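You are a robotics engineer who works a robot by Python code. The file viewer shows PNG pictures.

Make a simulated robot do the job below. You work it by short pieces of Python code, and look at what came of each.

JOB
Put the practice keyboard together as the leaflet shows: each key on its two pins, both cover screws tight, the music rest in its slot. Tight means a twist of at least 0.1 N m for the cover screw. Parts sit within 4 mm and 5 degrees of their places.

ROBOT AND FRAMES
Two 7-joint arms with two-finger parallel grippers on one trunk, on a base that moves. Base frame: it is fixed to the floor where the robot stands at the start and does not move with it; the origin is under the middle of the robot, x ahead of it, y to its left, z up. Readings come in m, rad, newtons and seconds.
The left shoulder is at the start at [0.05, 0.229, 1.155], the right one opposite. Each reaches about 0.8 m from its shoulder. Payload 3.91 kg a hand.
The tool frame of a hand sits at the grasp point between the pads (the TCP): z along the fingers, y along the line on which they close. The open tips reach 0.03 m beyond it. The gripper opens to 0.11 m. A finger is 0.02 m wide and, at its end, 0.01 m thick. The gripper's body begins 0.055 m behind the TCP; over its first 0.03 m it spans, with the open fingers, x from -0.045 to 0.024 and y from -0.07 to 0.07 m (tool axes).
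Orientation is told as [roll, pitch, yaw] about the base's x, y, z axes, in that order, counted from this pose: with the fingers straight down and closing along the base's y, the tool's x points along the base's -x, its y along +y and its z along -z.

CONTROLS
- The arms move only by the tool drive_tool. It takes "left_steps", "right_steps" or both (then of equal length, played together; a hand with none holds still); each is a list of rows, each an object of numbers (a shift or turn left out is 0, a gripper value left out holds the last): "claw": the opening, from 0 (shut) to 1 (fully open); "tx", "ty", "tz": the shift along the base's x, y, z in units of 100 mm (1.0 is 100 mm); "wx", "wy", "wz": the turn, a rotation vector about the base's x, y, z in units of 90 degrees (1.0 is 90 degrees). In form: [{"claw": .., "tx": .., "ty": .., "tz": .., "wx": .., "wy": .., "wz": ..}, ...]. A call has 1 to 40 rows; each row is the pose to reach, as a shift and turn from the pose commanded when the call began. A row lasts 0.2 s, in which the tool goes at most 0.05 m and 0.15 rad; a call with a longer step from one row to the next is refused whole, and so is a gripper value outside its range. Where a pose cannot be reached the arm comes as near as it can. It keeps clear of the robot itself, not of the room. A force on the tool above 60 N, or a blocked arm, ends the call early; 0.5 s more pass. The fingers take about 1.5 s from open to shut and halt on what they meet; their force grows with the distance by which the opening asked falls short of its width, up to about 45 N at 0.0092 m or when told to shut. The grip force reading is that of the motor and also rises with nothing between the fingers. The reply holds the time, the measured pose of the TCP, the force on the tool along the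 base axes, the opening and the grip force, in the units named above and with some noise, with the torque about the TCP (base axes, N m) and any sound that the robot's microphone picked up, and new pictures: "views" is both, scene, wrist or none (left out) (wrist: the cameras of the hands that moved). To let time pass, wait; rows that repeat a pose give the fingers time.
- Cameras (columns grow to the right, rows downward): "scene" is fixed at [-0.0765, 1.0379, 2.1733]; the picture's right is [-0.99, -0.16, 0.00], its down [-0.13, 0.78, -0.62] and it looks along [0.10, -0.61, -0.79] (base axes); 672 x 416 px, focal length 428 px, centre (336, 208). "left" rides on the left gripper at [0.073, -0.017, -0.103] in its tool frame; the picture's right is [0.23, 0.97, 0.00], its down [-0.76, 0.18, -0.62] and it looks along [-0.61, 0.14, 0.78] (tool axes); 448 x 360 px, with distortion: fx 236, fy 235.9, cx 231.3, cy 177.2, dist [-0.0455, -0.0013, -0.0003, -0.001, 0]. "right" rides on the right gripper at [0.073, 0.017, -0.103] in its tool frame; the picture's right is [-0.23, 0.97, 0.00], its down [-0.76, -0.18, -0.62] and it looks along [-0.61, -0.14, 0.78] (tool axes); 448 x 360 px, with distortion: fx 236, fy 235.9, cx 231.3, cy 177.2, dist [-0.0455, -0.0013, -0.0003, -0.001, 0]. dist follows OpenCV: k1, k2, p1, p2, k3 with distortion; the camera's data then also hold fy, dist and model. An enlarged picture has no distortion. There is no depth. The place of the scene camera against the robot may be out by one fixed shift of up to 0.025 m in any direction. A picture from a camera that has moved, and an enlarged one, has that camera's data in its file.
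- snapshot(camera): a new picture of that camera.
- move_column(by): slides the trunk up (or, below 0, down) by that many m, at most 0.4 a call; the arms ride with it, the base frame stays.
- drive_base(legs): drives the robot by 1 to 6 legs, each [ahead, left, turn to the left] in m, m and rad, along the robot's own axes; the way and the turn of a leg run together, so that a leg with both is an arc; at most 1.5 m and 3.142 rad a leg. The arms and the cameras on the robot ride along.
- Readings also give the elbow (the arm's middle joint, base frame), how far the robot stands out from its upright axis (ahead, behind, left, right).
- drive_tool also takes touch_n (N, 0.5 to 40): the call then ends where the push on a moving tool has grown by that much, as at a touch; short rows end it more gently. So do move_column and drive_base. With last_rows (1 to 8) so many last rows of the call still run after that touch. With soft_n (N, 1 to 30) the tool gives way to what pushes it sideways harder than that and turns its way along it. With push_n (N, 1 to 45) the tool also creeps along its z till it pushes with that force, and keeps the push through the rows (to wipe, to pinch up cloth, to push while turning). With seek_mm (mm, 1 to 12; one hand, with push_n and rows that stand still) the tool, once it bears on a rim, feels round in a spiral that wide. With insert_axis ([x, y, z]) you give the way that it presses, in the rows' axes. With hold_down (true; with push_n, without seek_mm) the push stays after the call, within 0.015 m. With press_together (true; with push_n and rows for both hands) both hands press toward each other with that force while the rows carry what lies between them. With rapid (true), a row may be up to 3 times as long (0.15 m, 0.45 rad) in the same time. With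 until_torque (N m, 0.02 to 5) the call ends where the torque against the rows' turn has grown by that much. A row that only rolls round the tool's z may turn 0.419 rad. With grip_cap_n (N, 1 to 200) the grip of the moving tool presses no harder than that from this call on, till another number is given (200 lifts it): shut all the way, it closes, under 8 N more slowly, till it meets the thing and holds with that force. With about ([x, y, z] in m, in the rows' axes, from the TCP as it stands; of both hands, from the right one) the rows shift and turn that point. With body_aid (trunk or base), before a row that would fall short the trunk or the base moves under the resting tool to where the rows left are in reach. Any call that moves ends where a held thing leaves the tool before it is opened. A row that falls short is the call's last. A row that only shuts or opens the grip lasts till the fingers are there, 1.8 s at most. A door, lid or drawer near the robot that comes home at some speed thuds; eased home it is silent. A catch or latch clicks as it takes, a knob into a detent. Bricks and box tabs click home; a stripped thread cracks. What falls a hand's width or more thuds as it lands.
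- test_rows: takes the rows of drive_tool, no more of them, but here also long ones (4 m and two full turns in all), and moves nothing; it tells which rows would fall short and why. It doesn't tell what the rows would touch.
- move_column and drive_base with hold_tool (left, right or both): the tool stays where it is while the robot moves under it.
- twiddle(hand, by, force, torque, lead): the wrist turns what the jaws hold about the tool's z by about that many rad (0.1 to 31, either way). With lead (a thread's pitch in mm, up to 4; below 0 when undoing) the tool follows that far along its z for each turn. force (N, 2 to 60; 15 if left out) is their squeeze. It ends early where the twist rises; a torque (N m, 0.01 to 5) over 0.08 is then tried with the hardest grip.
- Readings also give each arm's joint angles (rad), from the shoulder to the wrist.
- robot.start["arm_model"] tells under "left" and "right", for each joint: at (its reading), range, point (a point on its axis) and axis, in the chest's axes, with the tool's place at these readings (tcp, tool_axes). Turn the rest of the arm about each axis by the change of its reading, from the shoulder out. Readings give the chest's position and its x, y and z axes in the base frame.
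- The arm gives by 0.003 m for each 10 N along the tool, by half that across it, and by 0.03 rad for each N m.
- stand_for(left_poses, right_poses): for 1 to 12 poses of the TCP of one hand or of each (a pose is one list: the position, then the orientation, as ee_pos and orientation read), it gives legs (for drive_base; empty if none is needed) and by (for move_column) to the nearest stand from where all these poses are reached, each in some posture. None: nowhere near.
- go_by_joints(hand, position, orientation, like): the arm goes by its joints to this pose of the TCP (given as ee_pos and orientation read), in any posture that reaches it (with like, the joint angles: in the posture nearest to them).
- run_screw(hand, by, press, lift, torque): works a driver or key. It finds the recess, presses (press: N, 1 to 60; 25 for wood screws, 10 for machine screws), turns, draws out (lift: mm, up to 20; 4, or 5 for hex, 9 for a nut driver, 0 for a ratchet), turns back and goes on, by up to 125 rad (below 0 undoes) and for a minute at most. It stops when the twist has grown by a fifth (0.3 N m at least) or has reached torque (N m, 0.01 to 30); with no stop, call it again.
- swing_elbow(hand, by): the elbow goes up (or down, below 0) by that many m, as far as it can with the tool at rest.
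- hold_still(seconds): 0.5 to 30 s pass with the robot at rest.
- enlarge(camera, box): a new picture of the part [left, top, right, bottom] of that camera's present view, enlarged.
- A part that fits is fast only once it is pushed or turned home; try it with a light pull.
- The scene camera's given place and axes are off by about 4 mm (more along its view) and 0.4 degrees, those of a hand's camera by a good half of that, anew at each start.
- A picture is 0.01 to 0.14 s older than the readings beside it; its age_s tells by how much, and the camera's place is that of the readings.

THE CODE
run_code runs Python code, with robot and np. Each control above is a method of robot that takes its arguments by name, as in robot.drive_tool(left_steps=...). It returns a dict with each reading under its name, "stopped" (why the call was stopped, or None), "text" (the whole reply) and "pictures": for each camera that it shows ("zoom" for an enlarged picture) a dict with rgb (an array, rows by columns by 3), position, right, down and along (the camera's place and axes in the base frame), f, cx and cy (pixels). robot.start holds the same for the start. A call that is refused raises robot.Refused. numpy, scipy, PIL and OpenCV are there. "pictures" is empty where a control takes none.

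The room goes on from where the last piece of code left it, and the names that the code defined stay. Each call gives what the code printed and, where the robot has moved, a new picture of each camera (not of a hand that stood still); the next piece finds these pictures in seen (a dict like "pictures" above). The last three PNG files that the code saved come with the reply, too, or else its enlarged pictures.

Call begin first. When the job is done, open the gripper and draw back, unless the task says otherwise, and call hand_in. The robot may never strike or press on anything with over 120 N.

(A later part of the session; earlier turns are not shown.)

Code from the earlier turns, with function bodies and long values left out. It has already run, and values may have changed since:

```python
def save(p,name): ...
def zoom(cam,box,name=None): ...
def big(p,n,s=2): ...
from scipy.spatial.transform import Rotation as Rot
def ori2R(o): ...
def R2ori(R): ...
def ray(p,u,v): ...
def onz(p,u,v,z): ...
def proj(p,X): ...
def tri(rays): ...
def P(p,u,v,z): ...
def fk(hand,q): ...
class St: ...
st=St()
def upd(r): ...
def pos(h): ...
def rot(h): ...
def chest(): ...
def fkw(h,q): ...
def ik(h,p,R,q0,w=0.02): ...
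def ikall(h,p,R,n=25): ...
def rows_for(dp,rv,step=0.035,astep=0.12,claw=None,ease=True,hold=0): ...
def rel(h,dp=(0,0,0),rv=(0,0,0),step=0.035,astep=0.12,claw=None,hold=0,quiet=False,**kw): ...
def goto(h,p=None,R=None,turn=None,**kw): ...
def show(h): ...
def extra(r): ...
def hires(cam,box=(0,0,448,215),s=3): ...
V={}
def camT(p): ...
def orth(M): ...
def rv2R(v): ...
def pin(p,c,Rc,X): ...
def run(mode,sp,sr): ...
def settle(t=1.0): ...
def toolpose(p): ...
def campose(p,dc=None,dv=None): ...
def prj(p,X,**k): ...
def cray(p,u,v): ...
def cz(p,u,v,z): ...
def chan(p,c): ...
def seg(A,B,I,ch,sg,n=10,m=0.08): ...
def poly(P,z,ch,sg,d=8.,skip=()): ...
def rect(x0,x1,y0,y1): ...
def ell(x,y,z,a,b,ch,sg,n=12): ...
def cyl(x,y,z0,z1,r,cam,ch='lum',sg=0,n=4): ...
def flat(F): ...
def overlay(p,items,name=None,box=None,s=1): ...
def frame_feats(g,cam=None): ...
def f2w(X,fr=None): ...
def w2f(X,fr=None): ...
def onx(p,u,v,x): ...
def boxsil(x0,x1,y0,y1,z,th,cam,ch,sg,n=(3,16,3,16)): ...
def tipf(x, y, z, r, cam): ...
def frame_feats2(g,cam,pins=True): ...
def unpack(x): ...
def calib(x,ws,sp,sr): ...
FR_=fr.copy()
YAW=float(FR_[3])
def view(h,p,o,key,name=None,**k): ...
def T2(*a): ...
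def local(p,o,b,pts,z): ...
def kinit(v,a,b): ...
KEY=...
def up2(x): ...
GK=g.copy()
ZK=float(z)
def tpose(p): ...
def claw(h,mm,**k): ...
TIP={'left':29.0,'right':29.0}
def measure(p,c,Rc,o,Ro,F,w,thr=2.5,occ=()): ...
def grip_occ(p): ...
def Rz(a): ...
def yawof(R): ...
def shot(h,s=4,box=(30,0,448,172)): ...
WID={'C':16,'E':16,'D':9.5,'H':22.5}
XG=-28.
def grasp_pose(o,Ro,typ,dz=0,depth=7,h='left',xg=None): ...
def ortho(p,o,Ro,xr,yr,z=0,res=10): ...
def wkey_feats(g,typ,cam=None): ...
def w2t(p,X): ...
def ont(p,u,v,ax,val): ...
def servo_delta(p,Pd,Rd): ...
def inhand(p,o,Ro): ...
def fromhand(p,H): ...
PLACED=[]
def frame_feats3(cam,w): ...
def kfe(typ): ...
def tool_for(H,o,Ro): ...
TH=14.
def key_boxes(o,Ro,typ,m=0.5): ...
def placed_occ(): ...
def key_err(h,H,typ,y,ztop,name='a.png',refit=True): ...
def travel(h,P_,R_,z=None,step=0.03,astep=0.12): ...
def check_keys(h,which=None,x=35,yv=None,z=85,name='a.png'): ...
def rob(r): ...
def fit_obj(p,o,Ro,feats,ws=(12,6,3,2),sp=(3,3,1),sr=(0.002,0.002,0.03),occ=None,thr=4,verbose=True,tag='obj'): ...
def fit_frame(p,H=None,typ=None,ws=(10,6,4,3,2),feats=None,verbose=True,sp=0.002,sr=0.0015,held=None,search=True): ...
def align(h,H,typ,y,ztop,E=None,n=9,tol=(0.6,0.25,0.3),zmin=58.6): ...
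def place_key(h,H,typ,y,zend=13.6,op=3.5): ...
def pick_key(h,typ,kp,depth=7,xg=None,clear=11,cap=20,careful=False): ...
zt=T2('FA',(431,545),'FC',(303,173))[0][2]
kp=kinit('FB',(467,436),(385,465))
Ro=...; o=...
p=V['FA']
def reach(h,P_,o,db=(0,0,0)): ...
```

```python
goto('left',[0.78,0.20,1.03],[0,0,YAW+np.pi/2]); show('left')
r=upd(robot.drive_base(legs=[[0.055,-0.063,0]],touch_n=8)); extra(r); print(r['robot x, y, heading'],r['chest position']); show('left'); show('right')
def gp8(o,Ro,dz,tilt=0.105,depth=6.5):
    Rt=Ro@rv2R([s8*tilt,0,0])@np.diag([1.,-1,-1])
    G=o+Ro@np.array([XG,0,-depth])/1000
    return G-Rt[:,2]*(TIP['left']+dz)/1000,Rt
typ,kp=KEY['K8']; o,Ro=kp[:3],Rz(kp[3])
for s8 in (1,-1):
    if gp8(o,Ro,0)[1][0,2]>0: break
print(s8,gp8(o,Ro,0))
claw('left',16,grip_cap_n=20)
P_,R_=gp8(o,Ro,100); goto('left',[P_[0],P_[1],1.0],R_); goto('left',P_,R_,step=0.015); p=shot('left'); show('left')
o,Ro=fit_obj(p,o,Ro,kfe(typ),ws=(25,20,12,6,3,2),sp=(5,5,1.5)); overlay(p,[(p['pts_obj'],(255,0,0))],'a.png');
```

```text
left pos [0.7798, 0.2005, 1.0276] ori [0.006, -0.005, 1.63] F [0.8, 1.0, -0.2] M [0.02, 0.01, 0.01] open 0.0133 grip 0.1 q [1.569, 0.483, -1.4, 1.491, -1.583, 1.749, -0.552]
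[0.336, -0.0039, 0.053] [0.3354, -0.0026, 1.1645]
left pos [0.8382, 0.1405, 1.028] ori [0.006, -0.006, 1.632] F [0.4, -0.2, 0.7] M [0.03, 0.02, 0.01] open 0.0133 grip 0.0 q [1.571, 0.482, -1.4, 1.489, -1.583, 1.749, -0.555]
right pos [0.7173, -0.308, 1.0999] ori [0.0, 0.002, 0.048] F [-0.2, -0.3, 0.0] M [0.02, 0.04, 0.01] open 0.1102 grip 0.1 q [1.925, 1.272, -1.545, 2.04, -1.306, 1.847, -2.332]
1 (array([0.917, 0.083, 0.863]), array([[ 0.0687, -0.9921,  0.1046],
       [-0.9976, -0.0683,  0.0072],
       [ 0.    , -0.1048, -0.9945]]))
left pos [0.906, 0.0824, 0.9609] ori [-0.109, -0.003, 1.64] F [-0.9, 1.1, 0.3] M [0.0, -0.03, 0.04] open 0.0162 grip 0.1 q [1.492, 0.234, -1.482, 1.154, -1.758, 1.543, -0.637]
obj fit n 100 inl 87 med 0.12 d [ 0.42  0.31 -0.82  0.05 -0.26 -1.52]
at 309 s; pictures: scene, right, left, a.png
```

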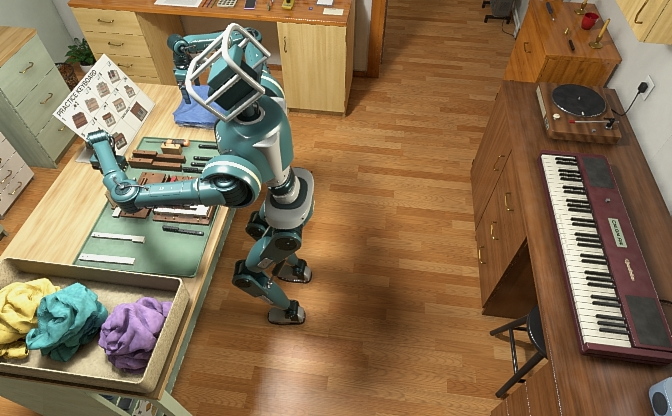

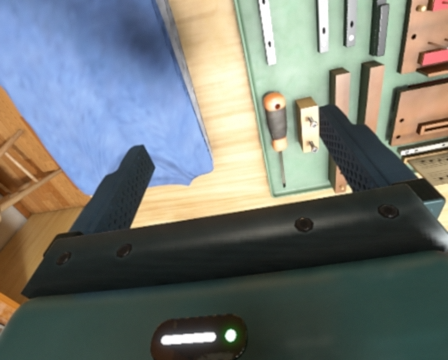

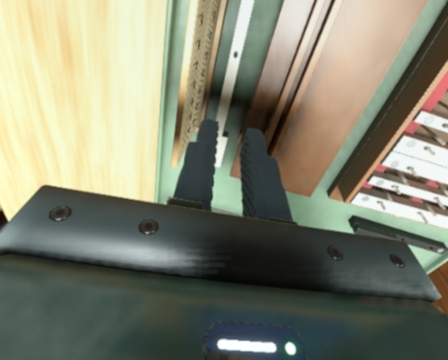

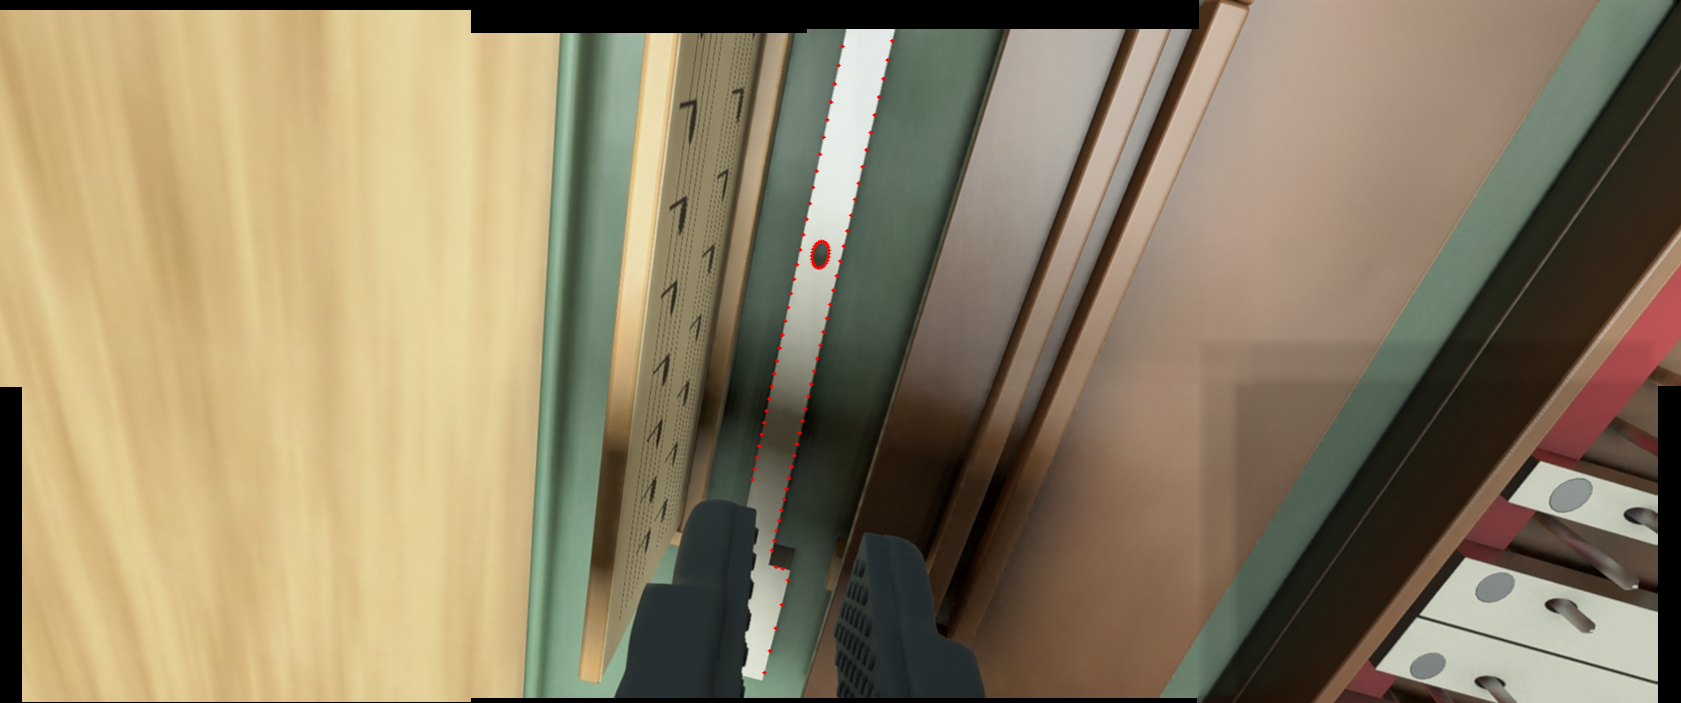

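```python
def kloc(uv,z): return ((cz(p,*uv,z)-o)@Ro*1000).round(1)
print('holder',kloc((788,40),0.837),kloc((737,300),0.837),kloc((710,480),0.837))
print('rest top',kloc((680,40),0.9155),kloc((648,40),0.9155),kloc((602,680),0.9155),kloc((581,680),0.9155))
print('cover',kloc((1008,35),0.8467),kloc((872,460),0.8467))
```

```text
holder [36.4 16.2 -2.9] [-15.2  17.3  -2.9] [-62.3  16.2  -2.9]
rest top [34.9 21.4 75.6] [33.9 25.8 75.6] [-77.3  22.2  75.6] [-78.7  26.7  75.6]
cover [ 47.3 -26.5   6.8] [-41.1 -24.6   6.8]
at 309 s; pictures: none, as the robot has not moved
```

```python
claw('left',30); claw('left',14)
def gp8(o,Ro,dz,tilt=0.105,depth=6.5,off=-1.0):
    Rt=Ro@rv2R([s8*tilt,0,0])@np.diag([1.,-1,-1])
    G=o+Ro@np.array([XG,off,-depth])/1000
    return G-Rt[:,2]*(TIP['left']+dz)/1000,Rt
for dz in (55,20,10):
    r=rel('left',*servo_delta(p,*gp8(o,Ro,dz)),step=0.005,touch_n=3); assert not r['stopped']
    p=shot('left'); o,Ro=fit_obj(p,o,Rz(yawof(Ro)),kfe(typ),ws=(20,12,6,3,2),sp=(3,3,1.5)); print(w2t(p,o))
dp,rv=servo_delta(p,*gp8(o,Ro,0)); print(dp*1000,rv*1000); overlay(p,[(p['pts_obj'],(255,0,0))],'b.png')
r=rel('left',dp,step=0.001,touch_n=2.5)
p=shot('left'); o,Ro=fit_obj(p,o,Rz(yawof(Ro)),kfe(typ),ws=(20,12,6,3,2),sp=(3,3,1.5)); print(w2t(p,o)); show('left'); overlay(p,[(p['pts_obj'],(255,0,0))],'a.png');
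```

```text
obj fit n 91 inl 83 med 0.1 d [ 1.28 -0.22  0.05  0.03 -0.19 -0.61]
[27.7019 -1.3568 78.0432]
obj fit n 80 inl 80 med 0.11 d [-1.14  0.23  1.21  0.   -0.05 -0.44]
[28.7359 -2.3364 42.875 ]
obj fit n 76 inl 68 med 0.08 d [ 0.56  0.01 -0.3  -0.   -0.06  1.21]
[27.29   -1.664  32.5908]
[ 1.0976  0.8572 -9.9381] [-2.2346  2.6668 -1.1388]
STOPPED stopped in row 11 (left hand): the force on the tool changed by as much as was asked; the commanded pose now lies on the row's line, as far along as the tool got
obj fit n 77 inl 67 med 0.07 d [-2.58 -0.12 -0.03 -0.   -0.05  0.72]
[27.826  -0.9162 24.909 ]
left pos [0.9184, 0.0826, 0.8655] ori [-0.108, -0.002, 1.641] F [-0.4, -0.8, 0.1] M [0.01, -0.01, 0.0] open 0.0145 grip 0.0 q [1.349, 0.166, -1.548, 0.99, -1.831, 1.372, -0.705]
at 321 s; pictures: scene, left, b.png, a.png
```

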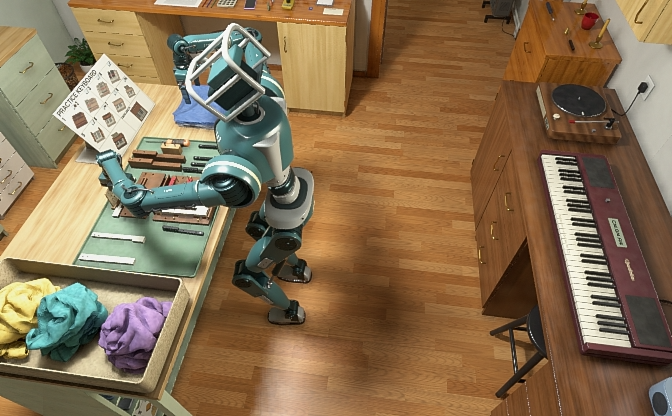

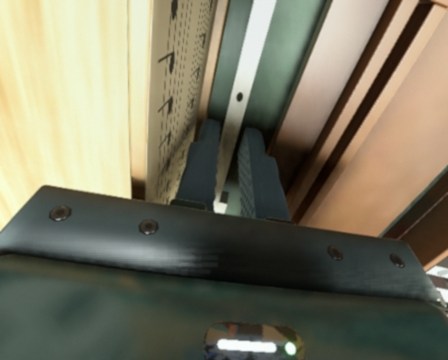

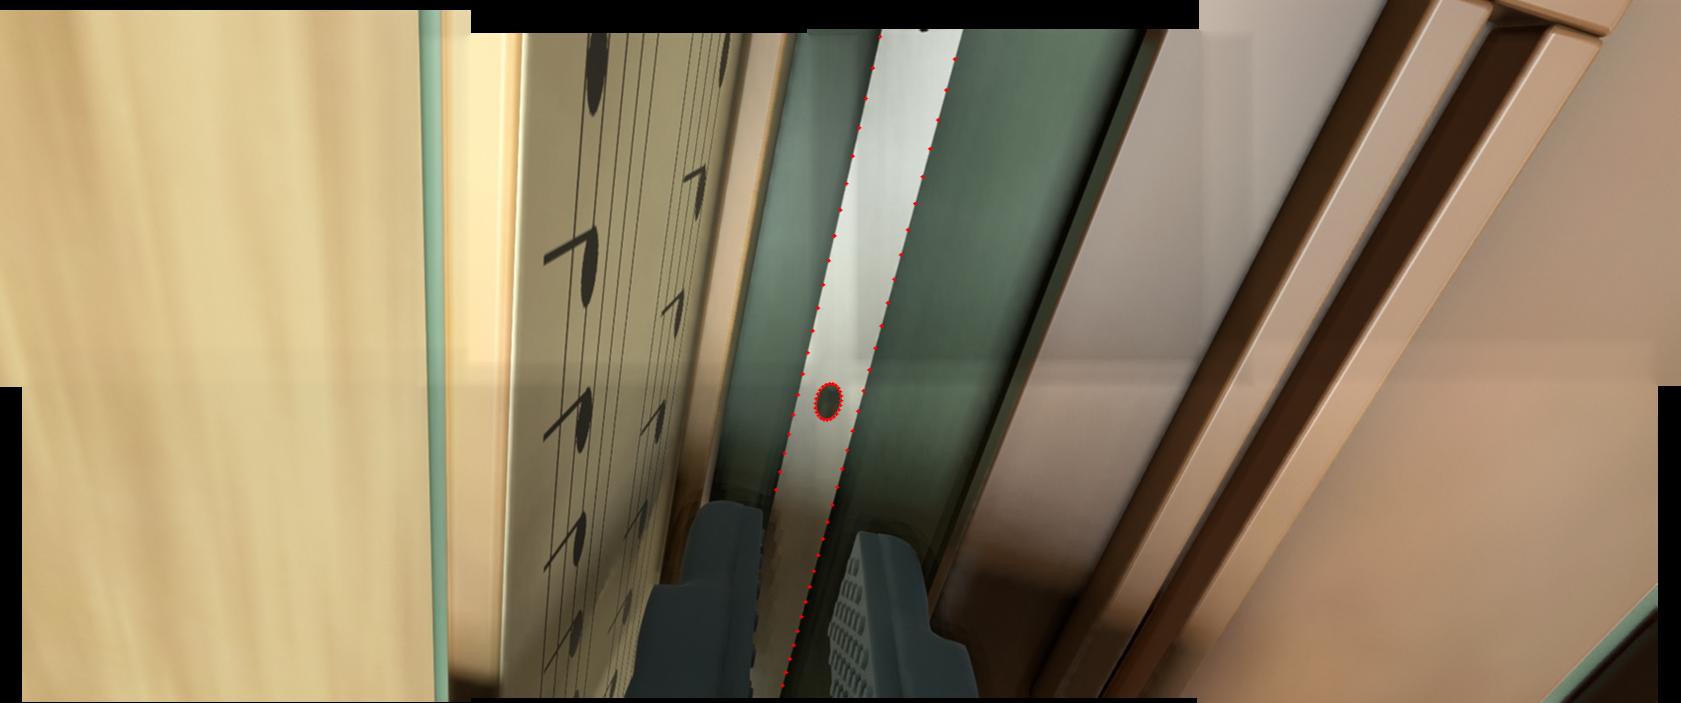

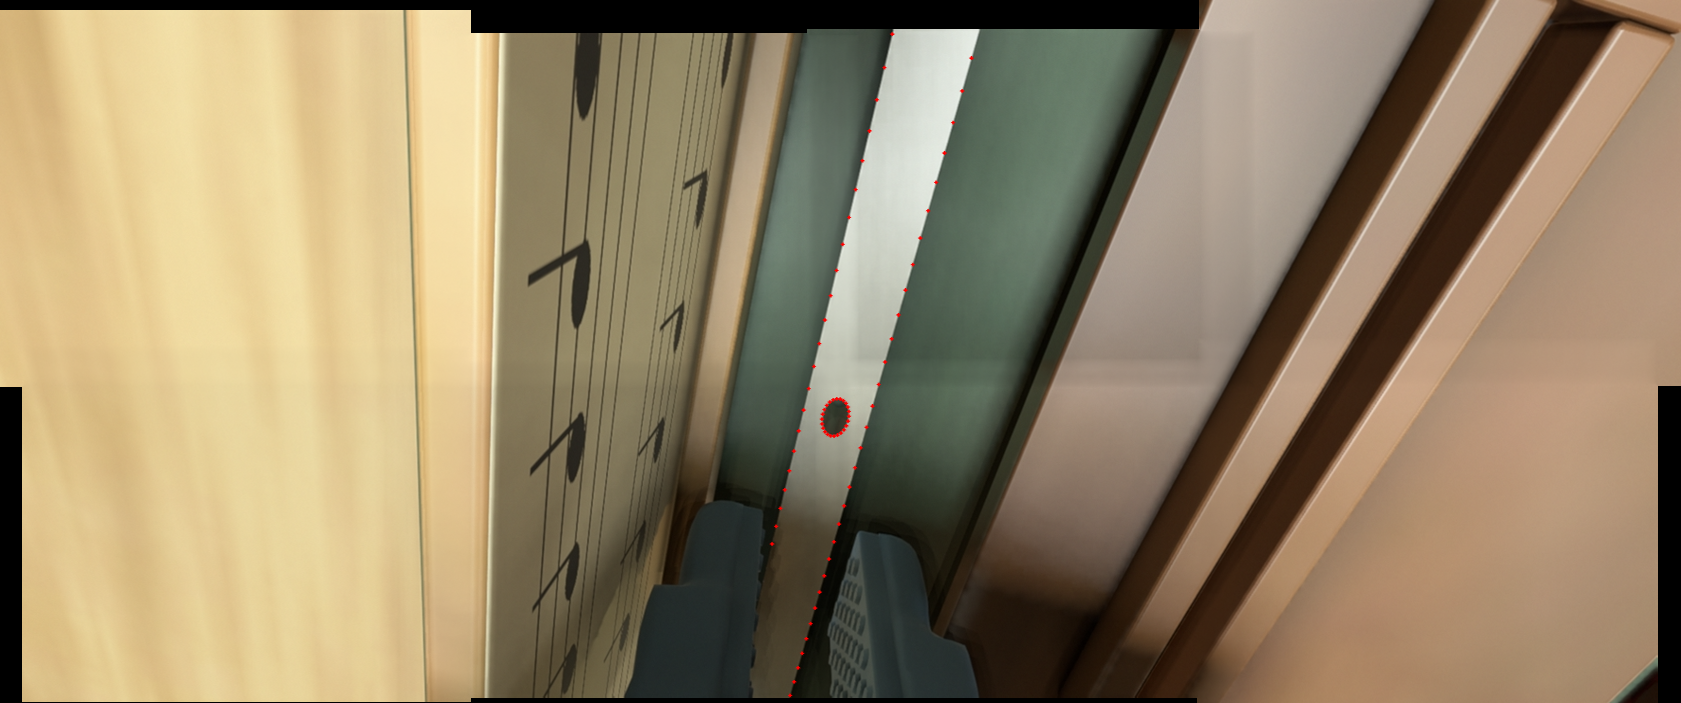

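```python
rel('left',[0,0,0.0003]); claw('left',0,grip_cap_n=8); show('left')
r=rel('left',-Ro[:,1]*0.0035,step=0.001,touch_n=4); claw('left',14); 
p=shot('left'); o,Ro=fit_obj(p,o-Ro[:,1]*0.0045,Rz(yawof(Ro)),kfe(typ),ws=(20,12,6,3,2),sp=(3,3,1.0)); print(w2t(p,o))
dp,rv=servo_delta(p,*gp8(o,Ro,0,off=0,depth=6.8)); print(dp*1000)
assert np.linalg.norm(dp)<0.005
r=rel('left',dp,step=0.001,touch_n=2.5)
claw('left',0,grip_cap_n=20); p=shot('left'); show('left')
o,Ro=fit_obj(p,o,Ro,kfe(typ),ws=(20,12,6,3,2),sp=(3,3,1.0),sr=(0.1,0.002,0.03)); H=inhand(p,o,Ro); print('in hand',H[0]*1000,Rot.from_matrix(H[1]@np.diag([1,-1,-1])).as_rotvec()*1000)
overlay(p,[(p['pts_obj'],(255,0,0))],'a.png');
```

```text
left pos [0.9183, 0.0825, 0.8657] ori [-0.108, 0.004, 1.639] F [-1.4, -0.3, -0.6] M [-0.01, 0.01, -0.05] open 0.0089 grip 8.7 q [1.347, 0.169, -1.546, 0.993, -1.829, 1.367, -0.705]
obj fit n 75 inl 68 med 0.09 d [ 0.45  1.31  0.78 -0.   -0.08  2.48]
[27.7173 -0.8195 25.2857]
[ 0.3991  0.2316 -2.9335]
left pos [0.9155, 0.0815, 0.8624] ori [-0.106, 0.003, 1.639] F [-0.4, 0.0, -0.6] M [-0.02, 0.04, -0.01] open 0.0084 grip 28.3 q [1.344, 0.178, -1.55, 1.012, -1.833, 1.365, -0.695]
obj fit n 64 inl 62 med 0.08 d [-0.21 -0.49 -1.34 -2.26 -0.07  2.55]
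in hand [27.4369 -0.2224 23.1902] [-109.2729   -4.3532   -4.9599]
at 326 s; pictures: scene, left, a.png
```

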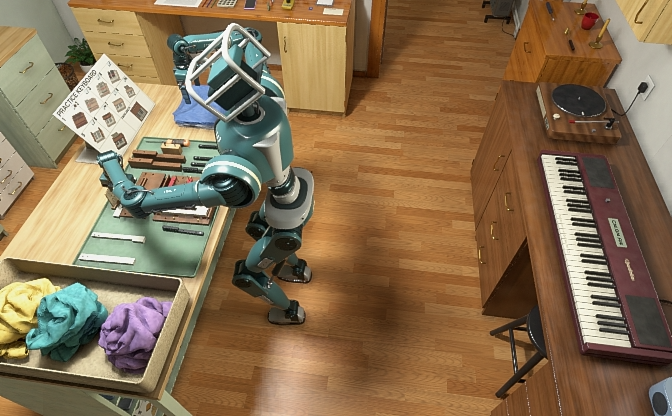

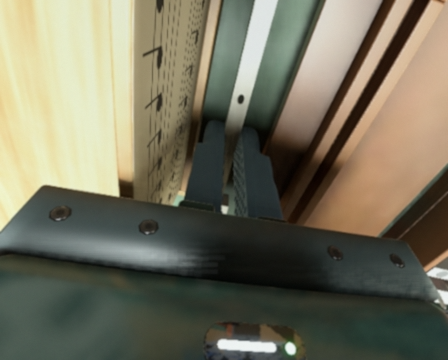

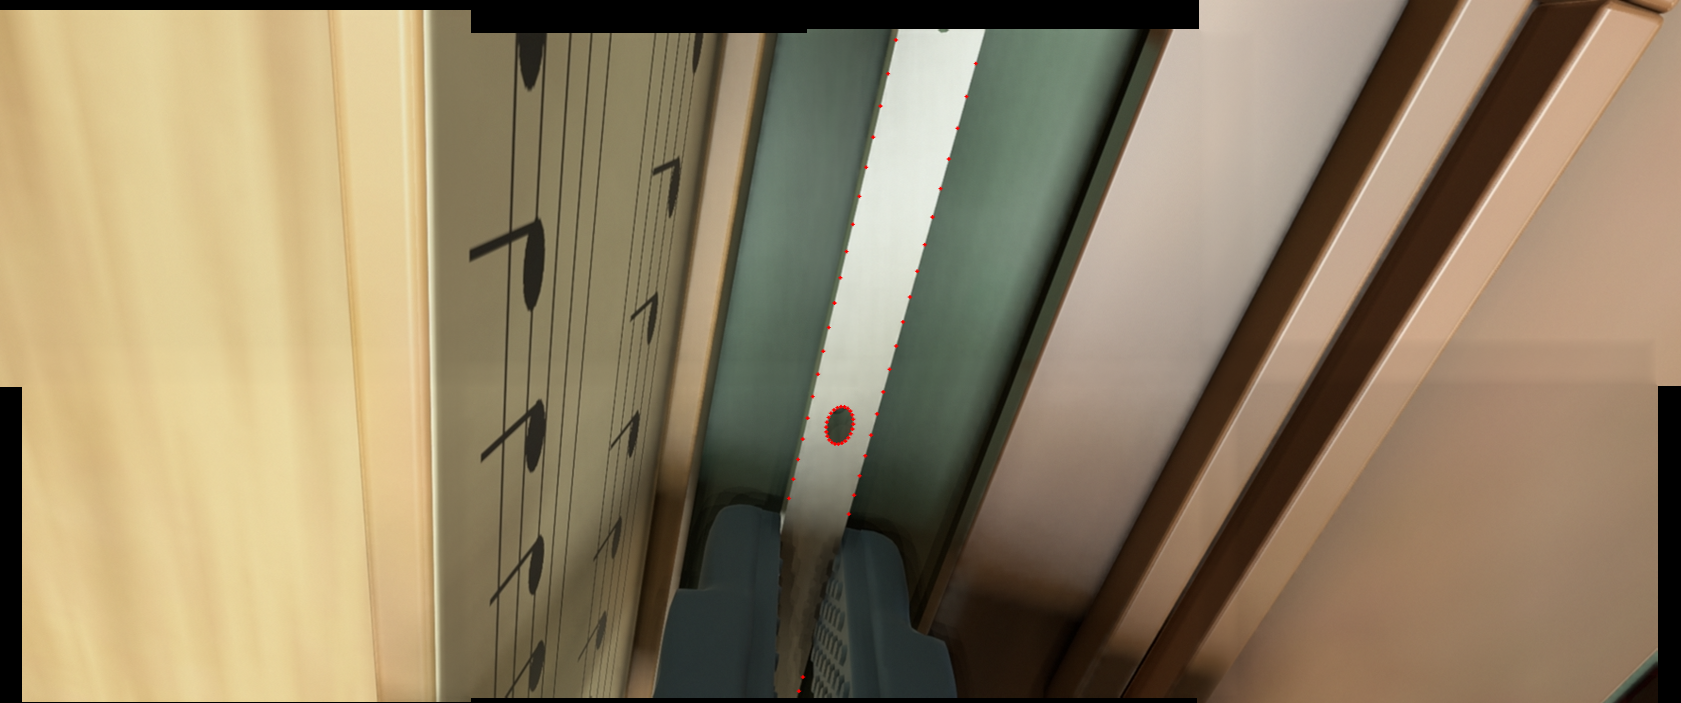

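```python
r=rel('left',[-0.0005,0,0.025],step=0.003,touch_n=4); assert not r['stopped']
r=rel('left',[-0.012,0,0.075],step=0.008,touch_n=4); assert not r['stopped']
goto('left',[0.84,0.10,0.99],[0,0,YAW+np.pi/2],step=0.02)
p=shot('left'); H=(np.array([0.0274,-0.0001,0.0228]),np.diag([1.,-1,-1]))
o,Ro=fit_obj(p,*fromhand(p,H),kfe(typ),sp=(1,1,0.6),sr=(0.004,0.008,0.01)); H=inhand(p,o,Ro); print('in hand',H[0]*1000,Rot.from_matrix(H[1]@np.diag([1,-1,-1])).as_rotvec()*1000)
B_=o+np.array([[x,4.75,-14] for x in range(-10,50,4)])@Ro.T/1000
overlay(p,[(p['pts_obj'],(255,0,0)),(prj(p,B_),(0,0,255))],'a.png',box=(700,0,1100,560),s=2); show('left')
```

```text
obj fit n 62 inl 53 med 0.18 d [ 0.19  0.13  0.22 -0.13 -0.71  4.27]
in hand [27.5924 -0.2287 22.5825] [-0.1342  0.7065 -4.2656]
left pos [0.8404, 0.101, 0.9901] ori [0.0, 0.003, 1.622] F [0.3, 0.9, -0.2] M [0.01, -0.01, 0.0] open 0.0084 grip 28.5 q [1.515, 0.386, -1.442, 1.449, -1.634, 1.67, -0.511]
at 334 s; pictures: scene, left, a.png
```

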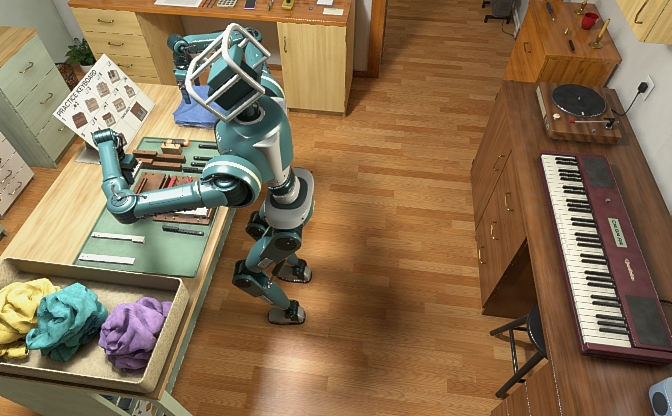

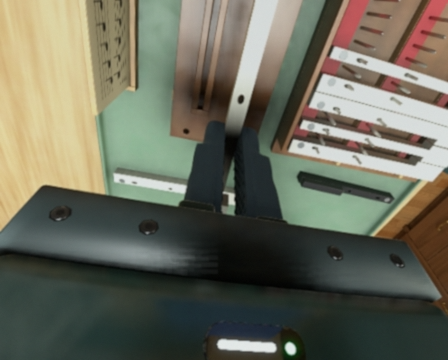

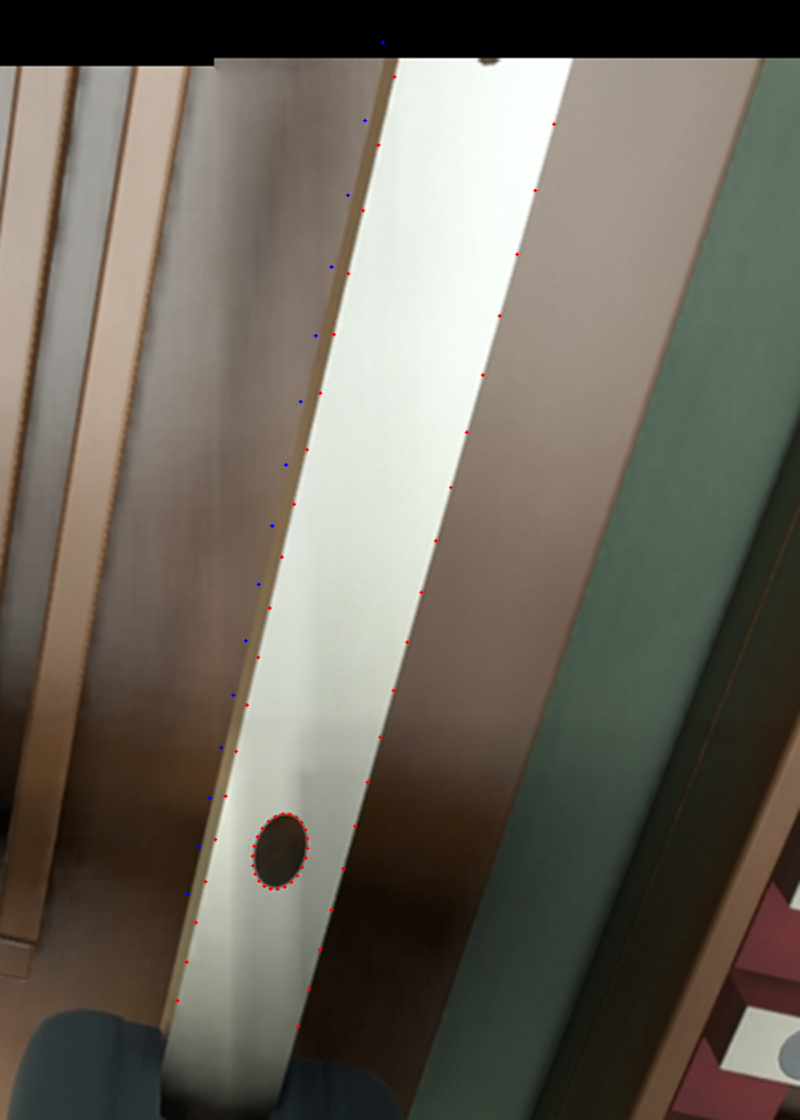

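```python
fe=lambda cam: wkey_feats(GK,'D')+[seg([-10,4.75,-14],[50,4.75,-14],[0,0,1],'blue',-1,30)]
o2,R2=fit_obj(p,o,Ro@rv2R([-0.015,0,0]),fe,ws=(4,3,2),sp=(1,1,0.3),sr=(0.06,0.004,0.01),thr=2); H=inhand(p,o2,R2); print('in hand',H[0]*1000,Rot.from_matrix(H[1]@np.diag([1,-1,-1])).as_rotvec()*1000)
overlay(p,[(p['pts_obj'],(255,0,0))],'c.png',box=(700,0,1100,560),s=2)
assert abs(Rot.from_matrix(H[1]@np.diag([1,-1,-1])).as_rotvec()[0])<0.04
goto('left',[0.72,0.06,0.99],[0,0,YAW+np.pi],step=0.02,astep=0.1); show('left')
place_key('left',H,typ,-35.25); p=check_keys('left',name='b.png',yv=-70,which=PLACED[-3:])
```

```text
obj fit n 84 inl 74 med 0.18 d [-0.05 -0.   -0.15 -7.73  0.15 -0.4 ]
in hand [27.5449 -0.2216 22.7278] [-22.8676   0.6082  -3.8557]
left pos [0.719, 0.0577, 0.9896] ori [-0.001, -0.004, -3.079] F [0.1, 0.6, -0.3] M [-0.01, 0.02, 0.03] open 0.0084 grip 28.1 q [1.464, 0.414, -1.408, 1.904, -1.62, 1.716, 1.491]
SHORT [-0.0005  0.0017 -0.0043] time: 339.2
fq 175 227 bal [-1.75  2.08 48.93] guide dy 1.98 rot [ 0.2  0.3 -2. ] slip [0.01 0.03 0.08] F [-0.1, -0.1, -0.5]
fq 172 219 bal [ 0.14 -0.48 47.27] guide dy -0.60 rot [ 0.3  0.2 -2.2] slip [-0.01  0.01  0.04] F [0.9, 0.5, -0.2]
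fq 173 212 bal [ 0.15 -0.44 46.16] guide dy -0.53 rot [ 0.3  0.3 -1.8] slip [-0.    0.    0.01] F [-0.4, -0.9, -0.4]
fq 171 216 bal [ 0.12 -0.45 45.05] guide dy -0.54 rot [ 0.3 -0.3 -1.9] slip [-0.    0.    0.01] F [0.4, -0.3, -0.2]
fq 173 220 bal [ 0.03  0.62 44.97] guide dy 0.53 rot [ 0.3 -0.6 -1.7] slip [-0.  0.  0.] F [0.2, 0.4, 0.0]
fq 168 217 bal [-0.01  0.53 43.81] guide dy 0.43 rot [ 0.2 -0.5 -2. ] slip [0.   0.   0.01] F [0.6, -0.5, -0.4]
fq 172 217 bal [ 0.09 -0.51 44.76] guide dy -0.61 rot [ 0.2 -1.1 -2. ] slip [-0.01  0.    0.01] F [-0.3, -1.0, -0.5]
fq 168 214 bal [ 0.08 -0.46 44.71] guide dy -0.55 rot [ 0.2 -1.3 -1.9] slip [-0.    0.    0.01] F [-0.2, -0.3, -0.1]
fq 173 218 bal [-0.02  0.61 44.56] guide dy 0.53 rot [ 0.2 -1.4 -1.7] slip [-0.    0.    0.01] F [0.0, 0.3, -0.5]
fq 173 216 bal [ 0.04 -0.47 44.48] guide dy -0.57 rot [ 0.1 -1.6 -2. ] slip [-0.    0.    0.01] F [0.6, 0.5, -0.6]
Traceback (most recent call last):
  File "code51", line 7, in <module>
    place_key('left',H,typ,-35.25); p=check_keys('left',name='b.png',yv=-70,which=PLACED[-3:])
    ~~~~~~~~~^^^^^^^^^^^^^^^^^^^^^
  File "code35", line 49, in place_key
    E=align(h,H,typ,y,61); H=E['H']; assert E['ok']
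                                            ~^^^^^^
AssertionError
at 349 s; pictures: scene, left, c.png, a.png
```

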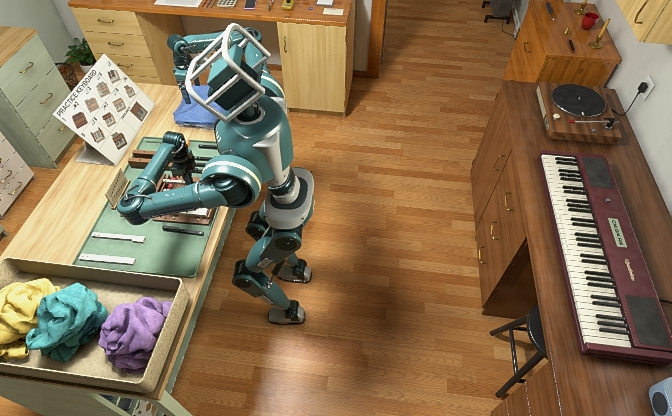

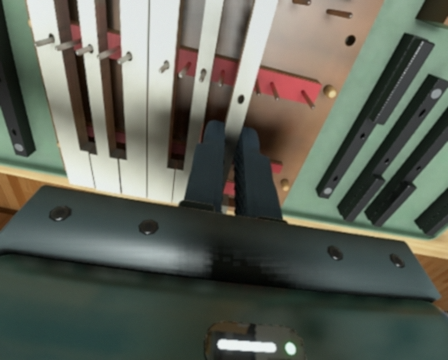

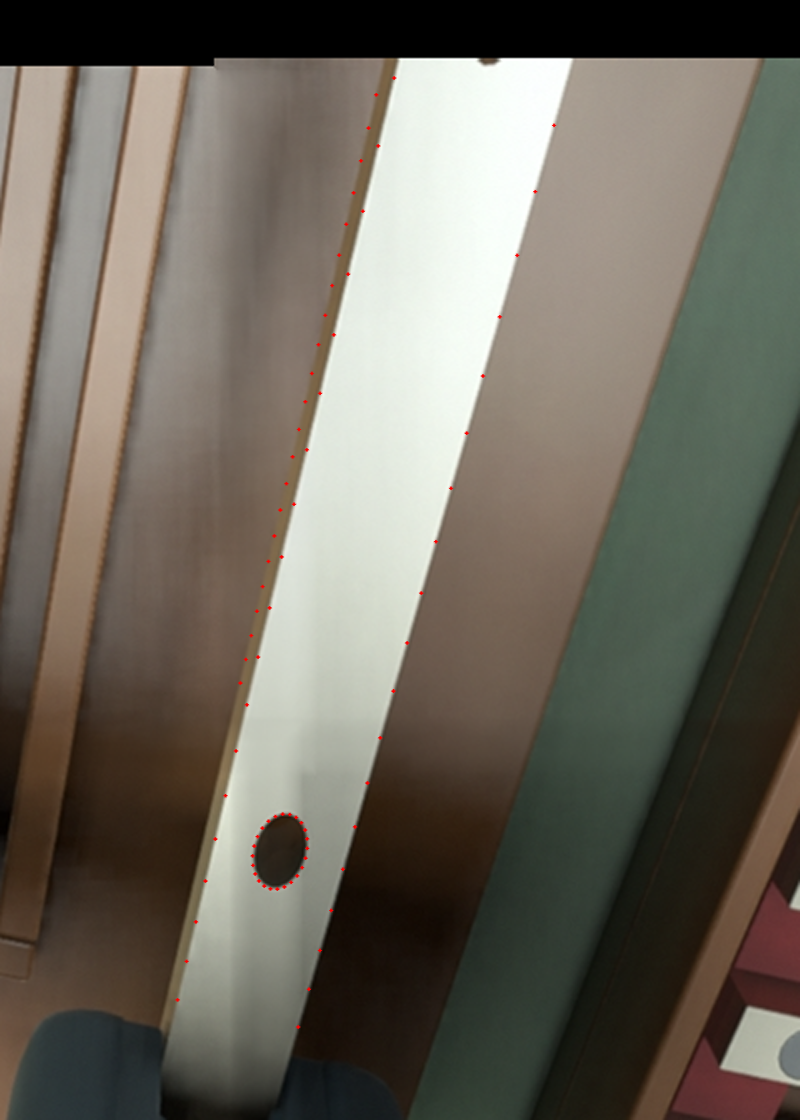

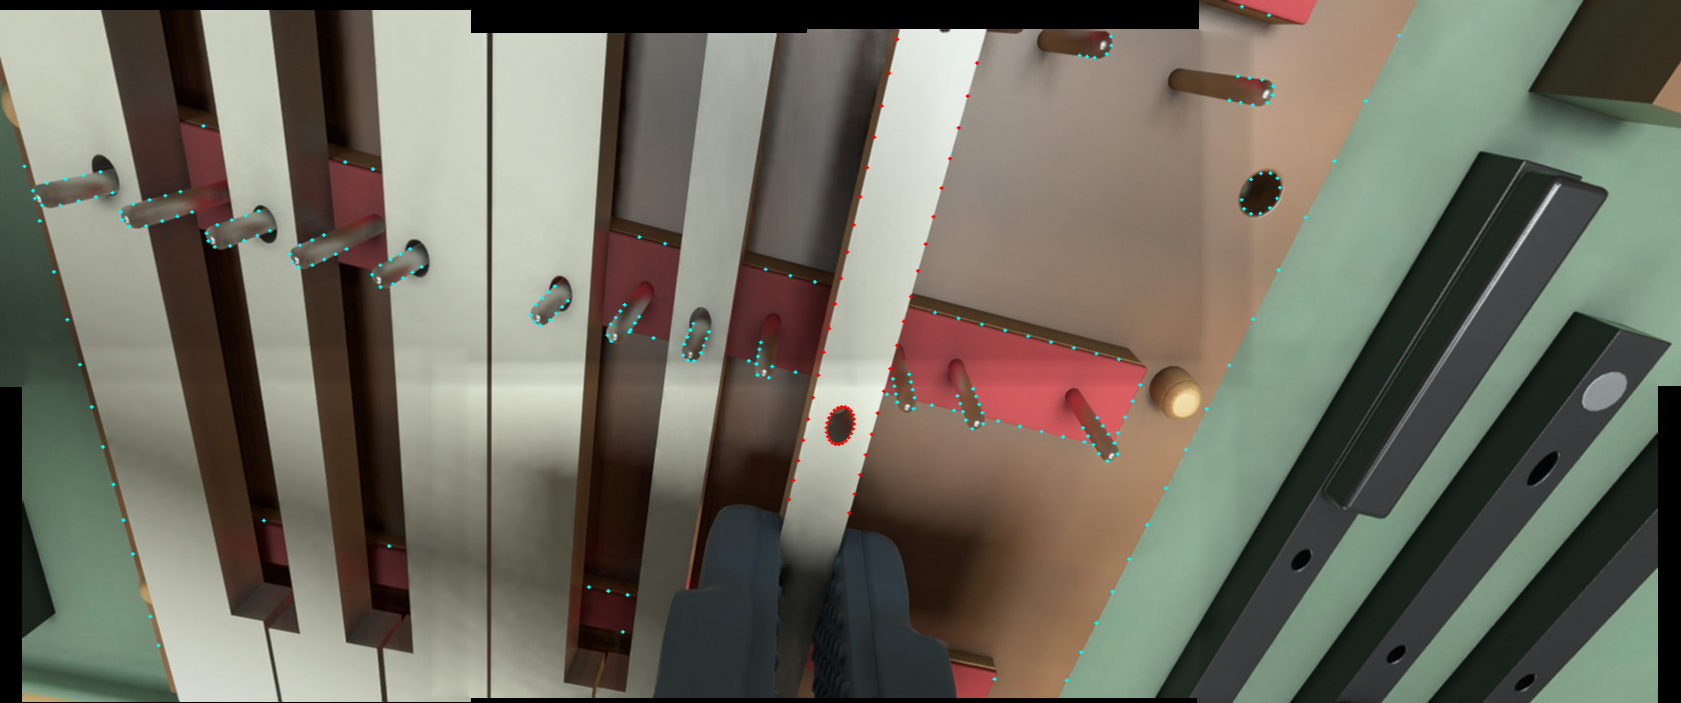

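```python
y=-35.25
rel('left',[0,0,0],[0.0087,0,0]); E=key_err('left',H,typ,y,58.5); H=E['H']
```

```text
fq 177 219 bal [ 0.11 -0.34 44.58] guide dy -0.43 rot [ 0.3  0.2 -1.9] slip [0.   0.04 0.09] F [0.8, -0.4, -0.5]
at 350 s; pictures: scene, a.png
```

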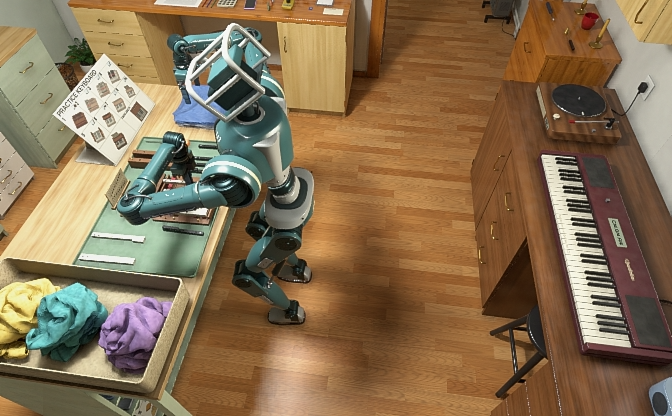

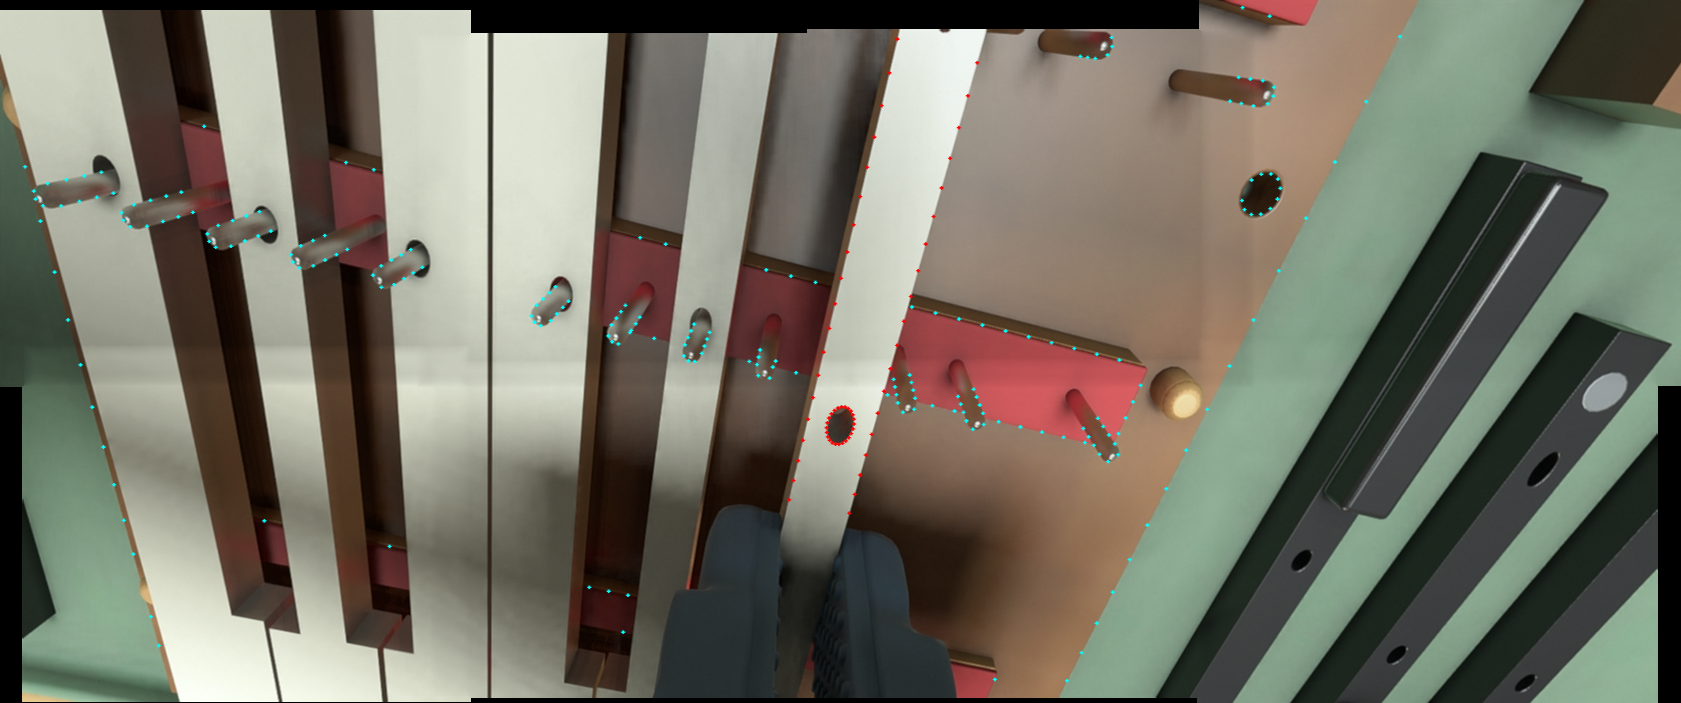

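```python
def lower_key(h,E,typ,y,zend=13.6,op=3.5):
    H=E['H']
    r=rel(h,[0,0,-(E['a'][2]-40.5)/1000],step=0.001,touch_n=3); E=key_err(h,H,typ,y,54,name=None); assert not r['stopped'] and E['a'][2]<42
    assert abs(E['gy'])<0.9
    r=rel(h,[0,0,-0.007],step=0.001,touch_n=3); E=key_err(h,H,typ,y,47); assert not r['stopped'] and E['a'][2]<35.5
    r=rel(h,[0,0,-(E['a'][2]-zend)/1000],step=0.002,touch_n=3); E=key_err(h,H,typ,y,26); assert E['a'][2]<zend+1.5
    claw(h,WID[typ]+op); r=rel(h,[0,0,0.03],step=0.006,touch_n=4); assert not r['stopped']
    PLACED.append((typ,y))
def align(h,H,typ,y,ztop,E=None,n=9,zmin=58.6):
    for i in range(n+1):
        tol=(0.7,0.3,0.35) if i<5 else (0.8,0.55,0.65)
        if E is None: E=key_err(h,H,typ,y,ztop); H=E['H']
        z=E['a'][2]+TH
        if (abs(E['a'][0])<tol[0] and abs(E['a'][1])<tol[1] and abs(E['gy'])<tol[2] and abs(E['e'][2])<0.0048 and z<ztop+1.0 and np.abs(E['e'][:2]).max()<0.015) : E['ok']=True; return E
        if i==n or E['p']['fq'][0]<50: E['ok']=False; return E
        g=1.0 if np.linalg.norm(E['dp'][:2])>0.001 else 0.7
        rv=E['rv']*np.where(np.abs(E['rv'])>0.009,0.8,[0,0,0.6 if abs(E['e'][2])>0.004 else 0])
        o=fromhand(E['p'],H)[0]; tp=tpose(E['p'])[0]
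        zt=max(zmin,z-2.5 if z>ztop+1 else z-0.8)
        dp=(f2w([22,y,zt])-o)*[g,g,1]-np.cross(rv,o-tp)
        rel(h,dp,rv,step=0.003); E=None
def place_key(h,H,typ,y,zend=13.6,op=3.5):
    travel(h,*tool_for(H,f2w([22,y,67]),Rz(FR_[3])),step=0.025,astep=0.1)
    E=align(h,H,typ,y,61); st.E=E; assert E['ok']
    lower_key(h,E,typ,y,zend,op)
lower_key('left',E,typ,y); p=check_keys('left',name='b.png',yv=-70,which=PLACED[-3:])
```

```text
fq 169 217 bal [-0.13 -0.31 41.25] guide dy -0.41 rot [ 0.3  0.1 -1.9] slip [-0.02  0.01  0.06] F [0.1, -0.8, 0.1]
fq 152 200 bal [ 0.05 -0.41 33.73] guide dy -0.51 rot [ 0.7  0.2 -2. ] slip [0.07 0.01 0.04] F [-0.1, -0.7, -1.1]
fq 139 196 bal [-0.34 -0.27 13.34] guide dy -0.38 rot [ 0.4 -0.7 -2.2] slip [-0.03 -0.01 -0.09] F [0.8, -0.2, 0.7]
frame fit n 257 inl 173 med 0.39 dv [-0.09 -0.58 -0.97 -0.04  1.97 -0.17]
C 11.75 top of hole [-0.29  0.29 27.12] rot [-3.1  0.4  2.2] 119
D -11.75 top of hole [ 0.35  0.23 27.48] rot [ 0.6 -2.2  0.4] 120
D -35.25 top of hole [-0.27 -0.08 27.2 ] rot [ 0.2 -5.8 -1.3] 94
at 361 s; pictures: scene, left, a.png, b.png
```

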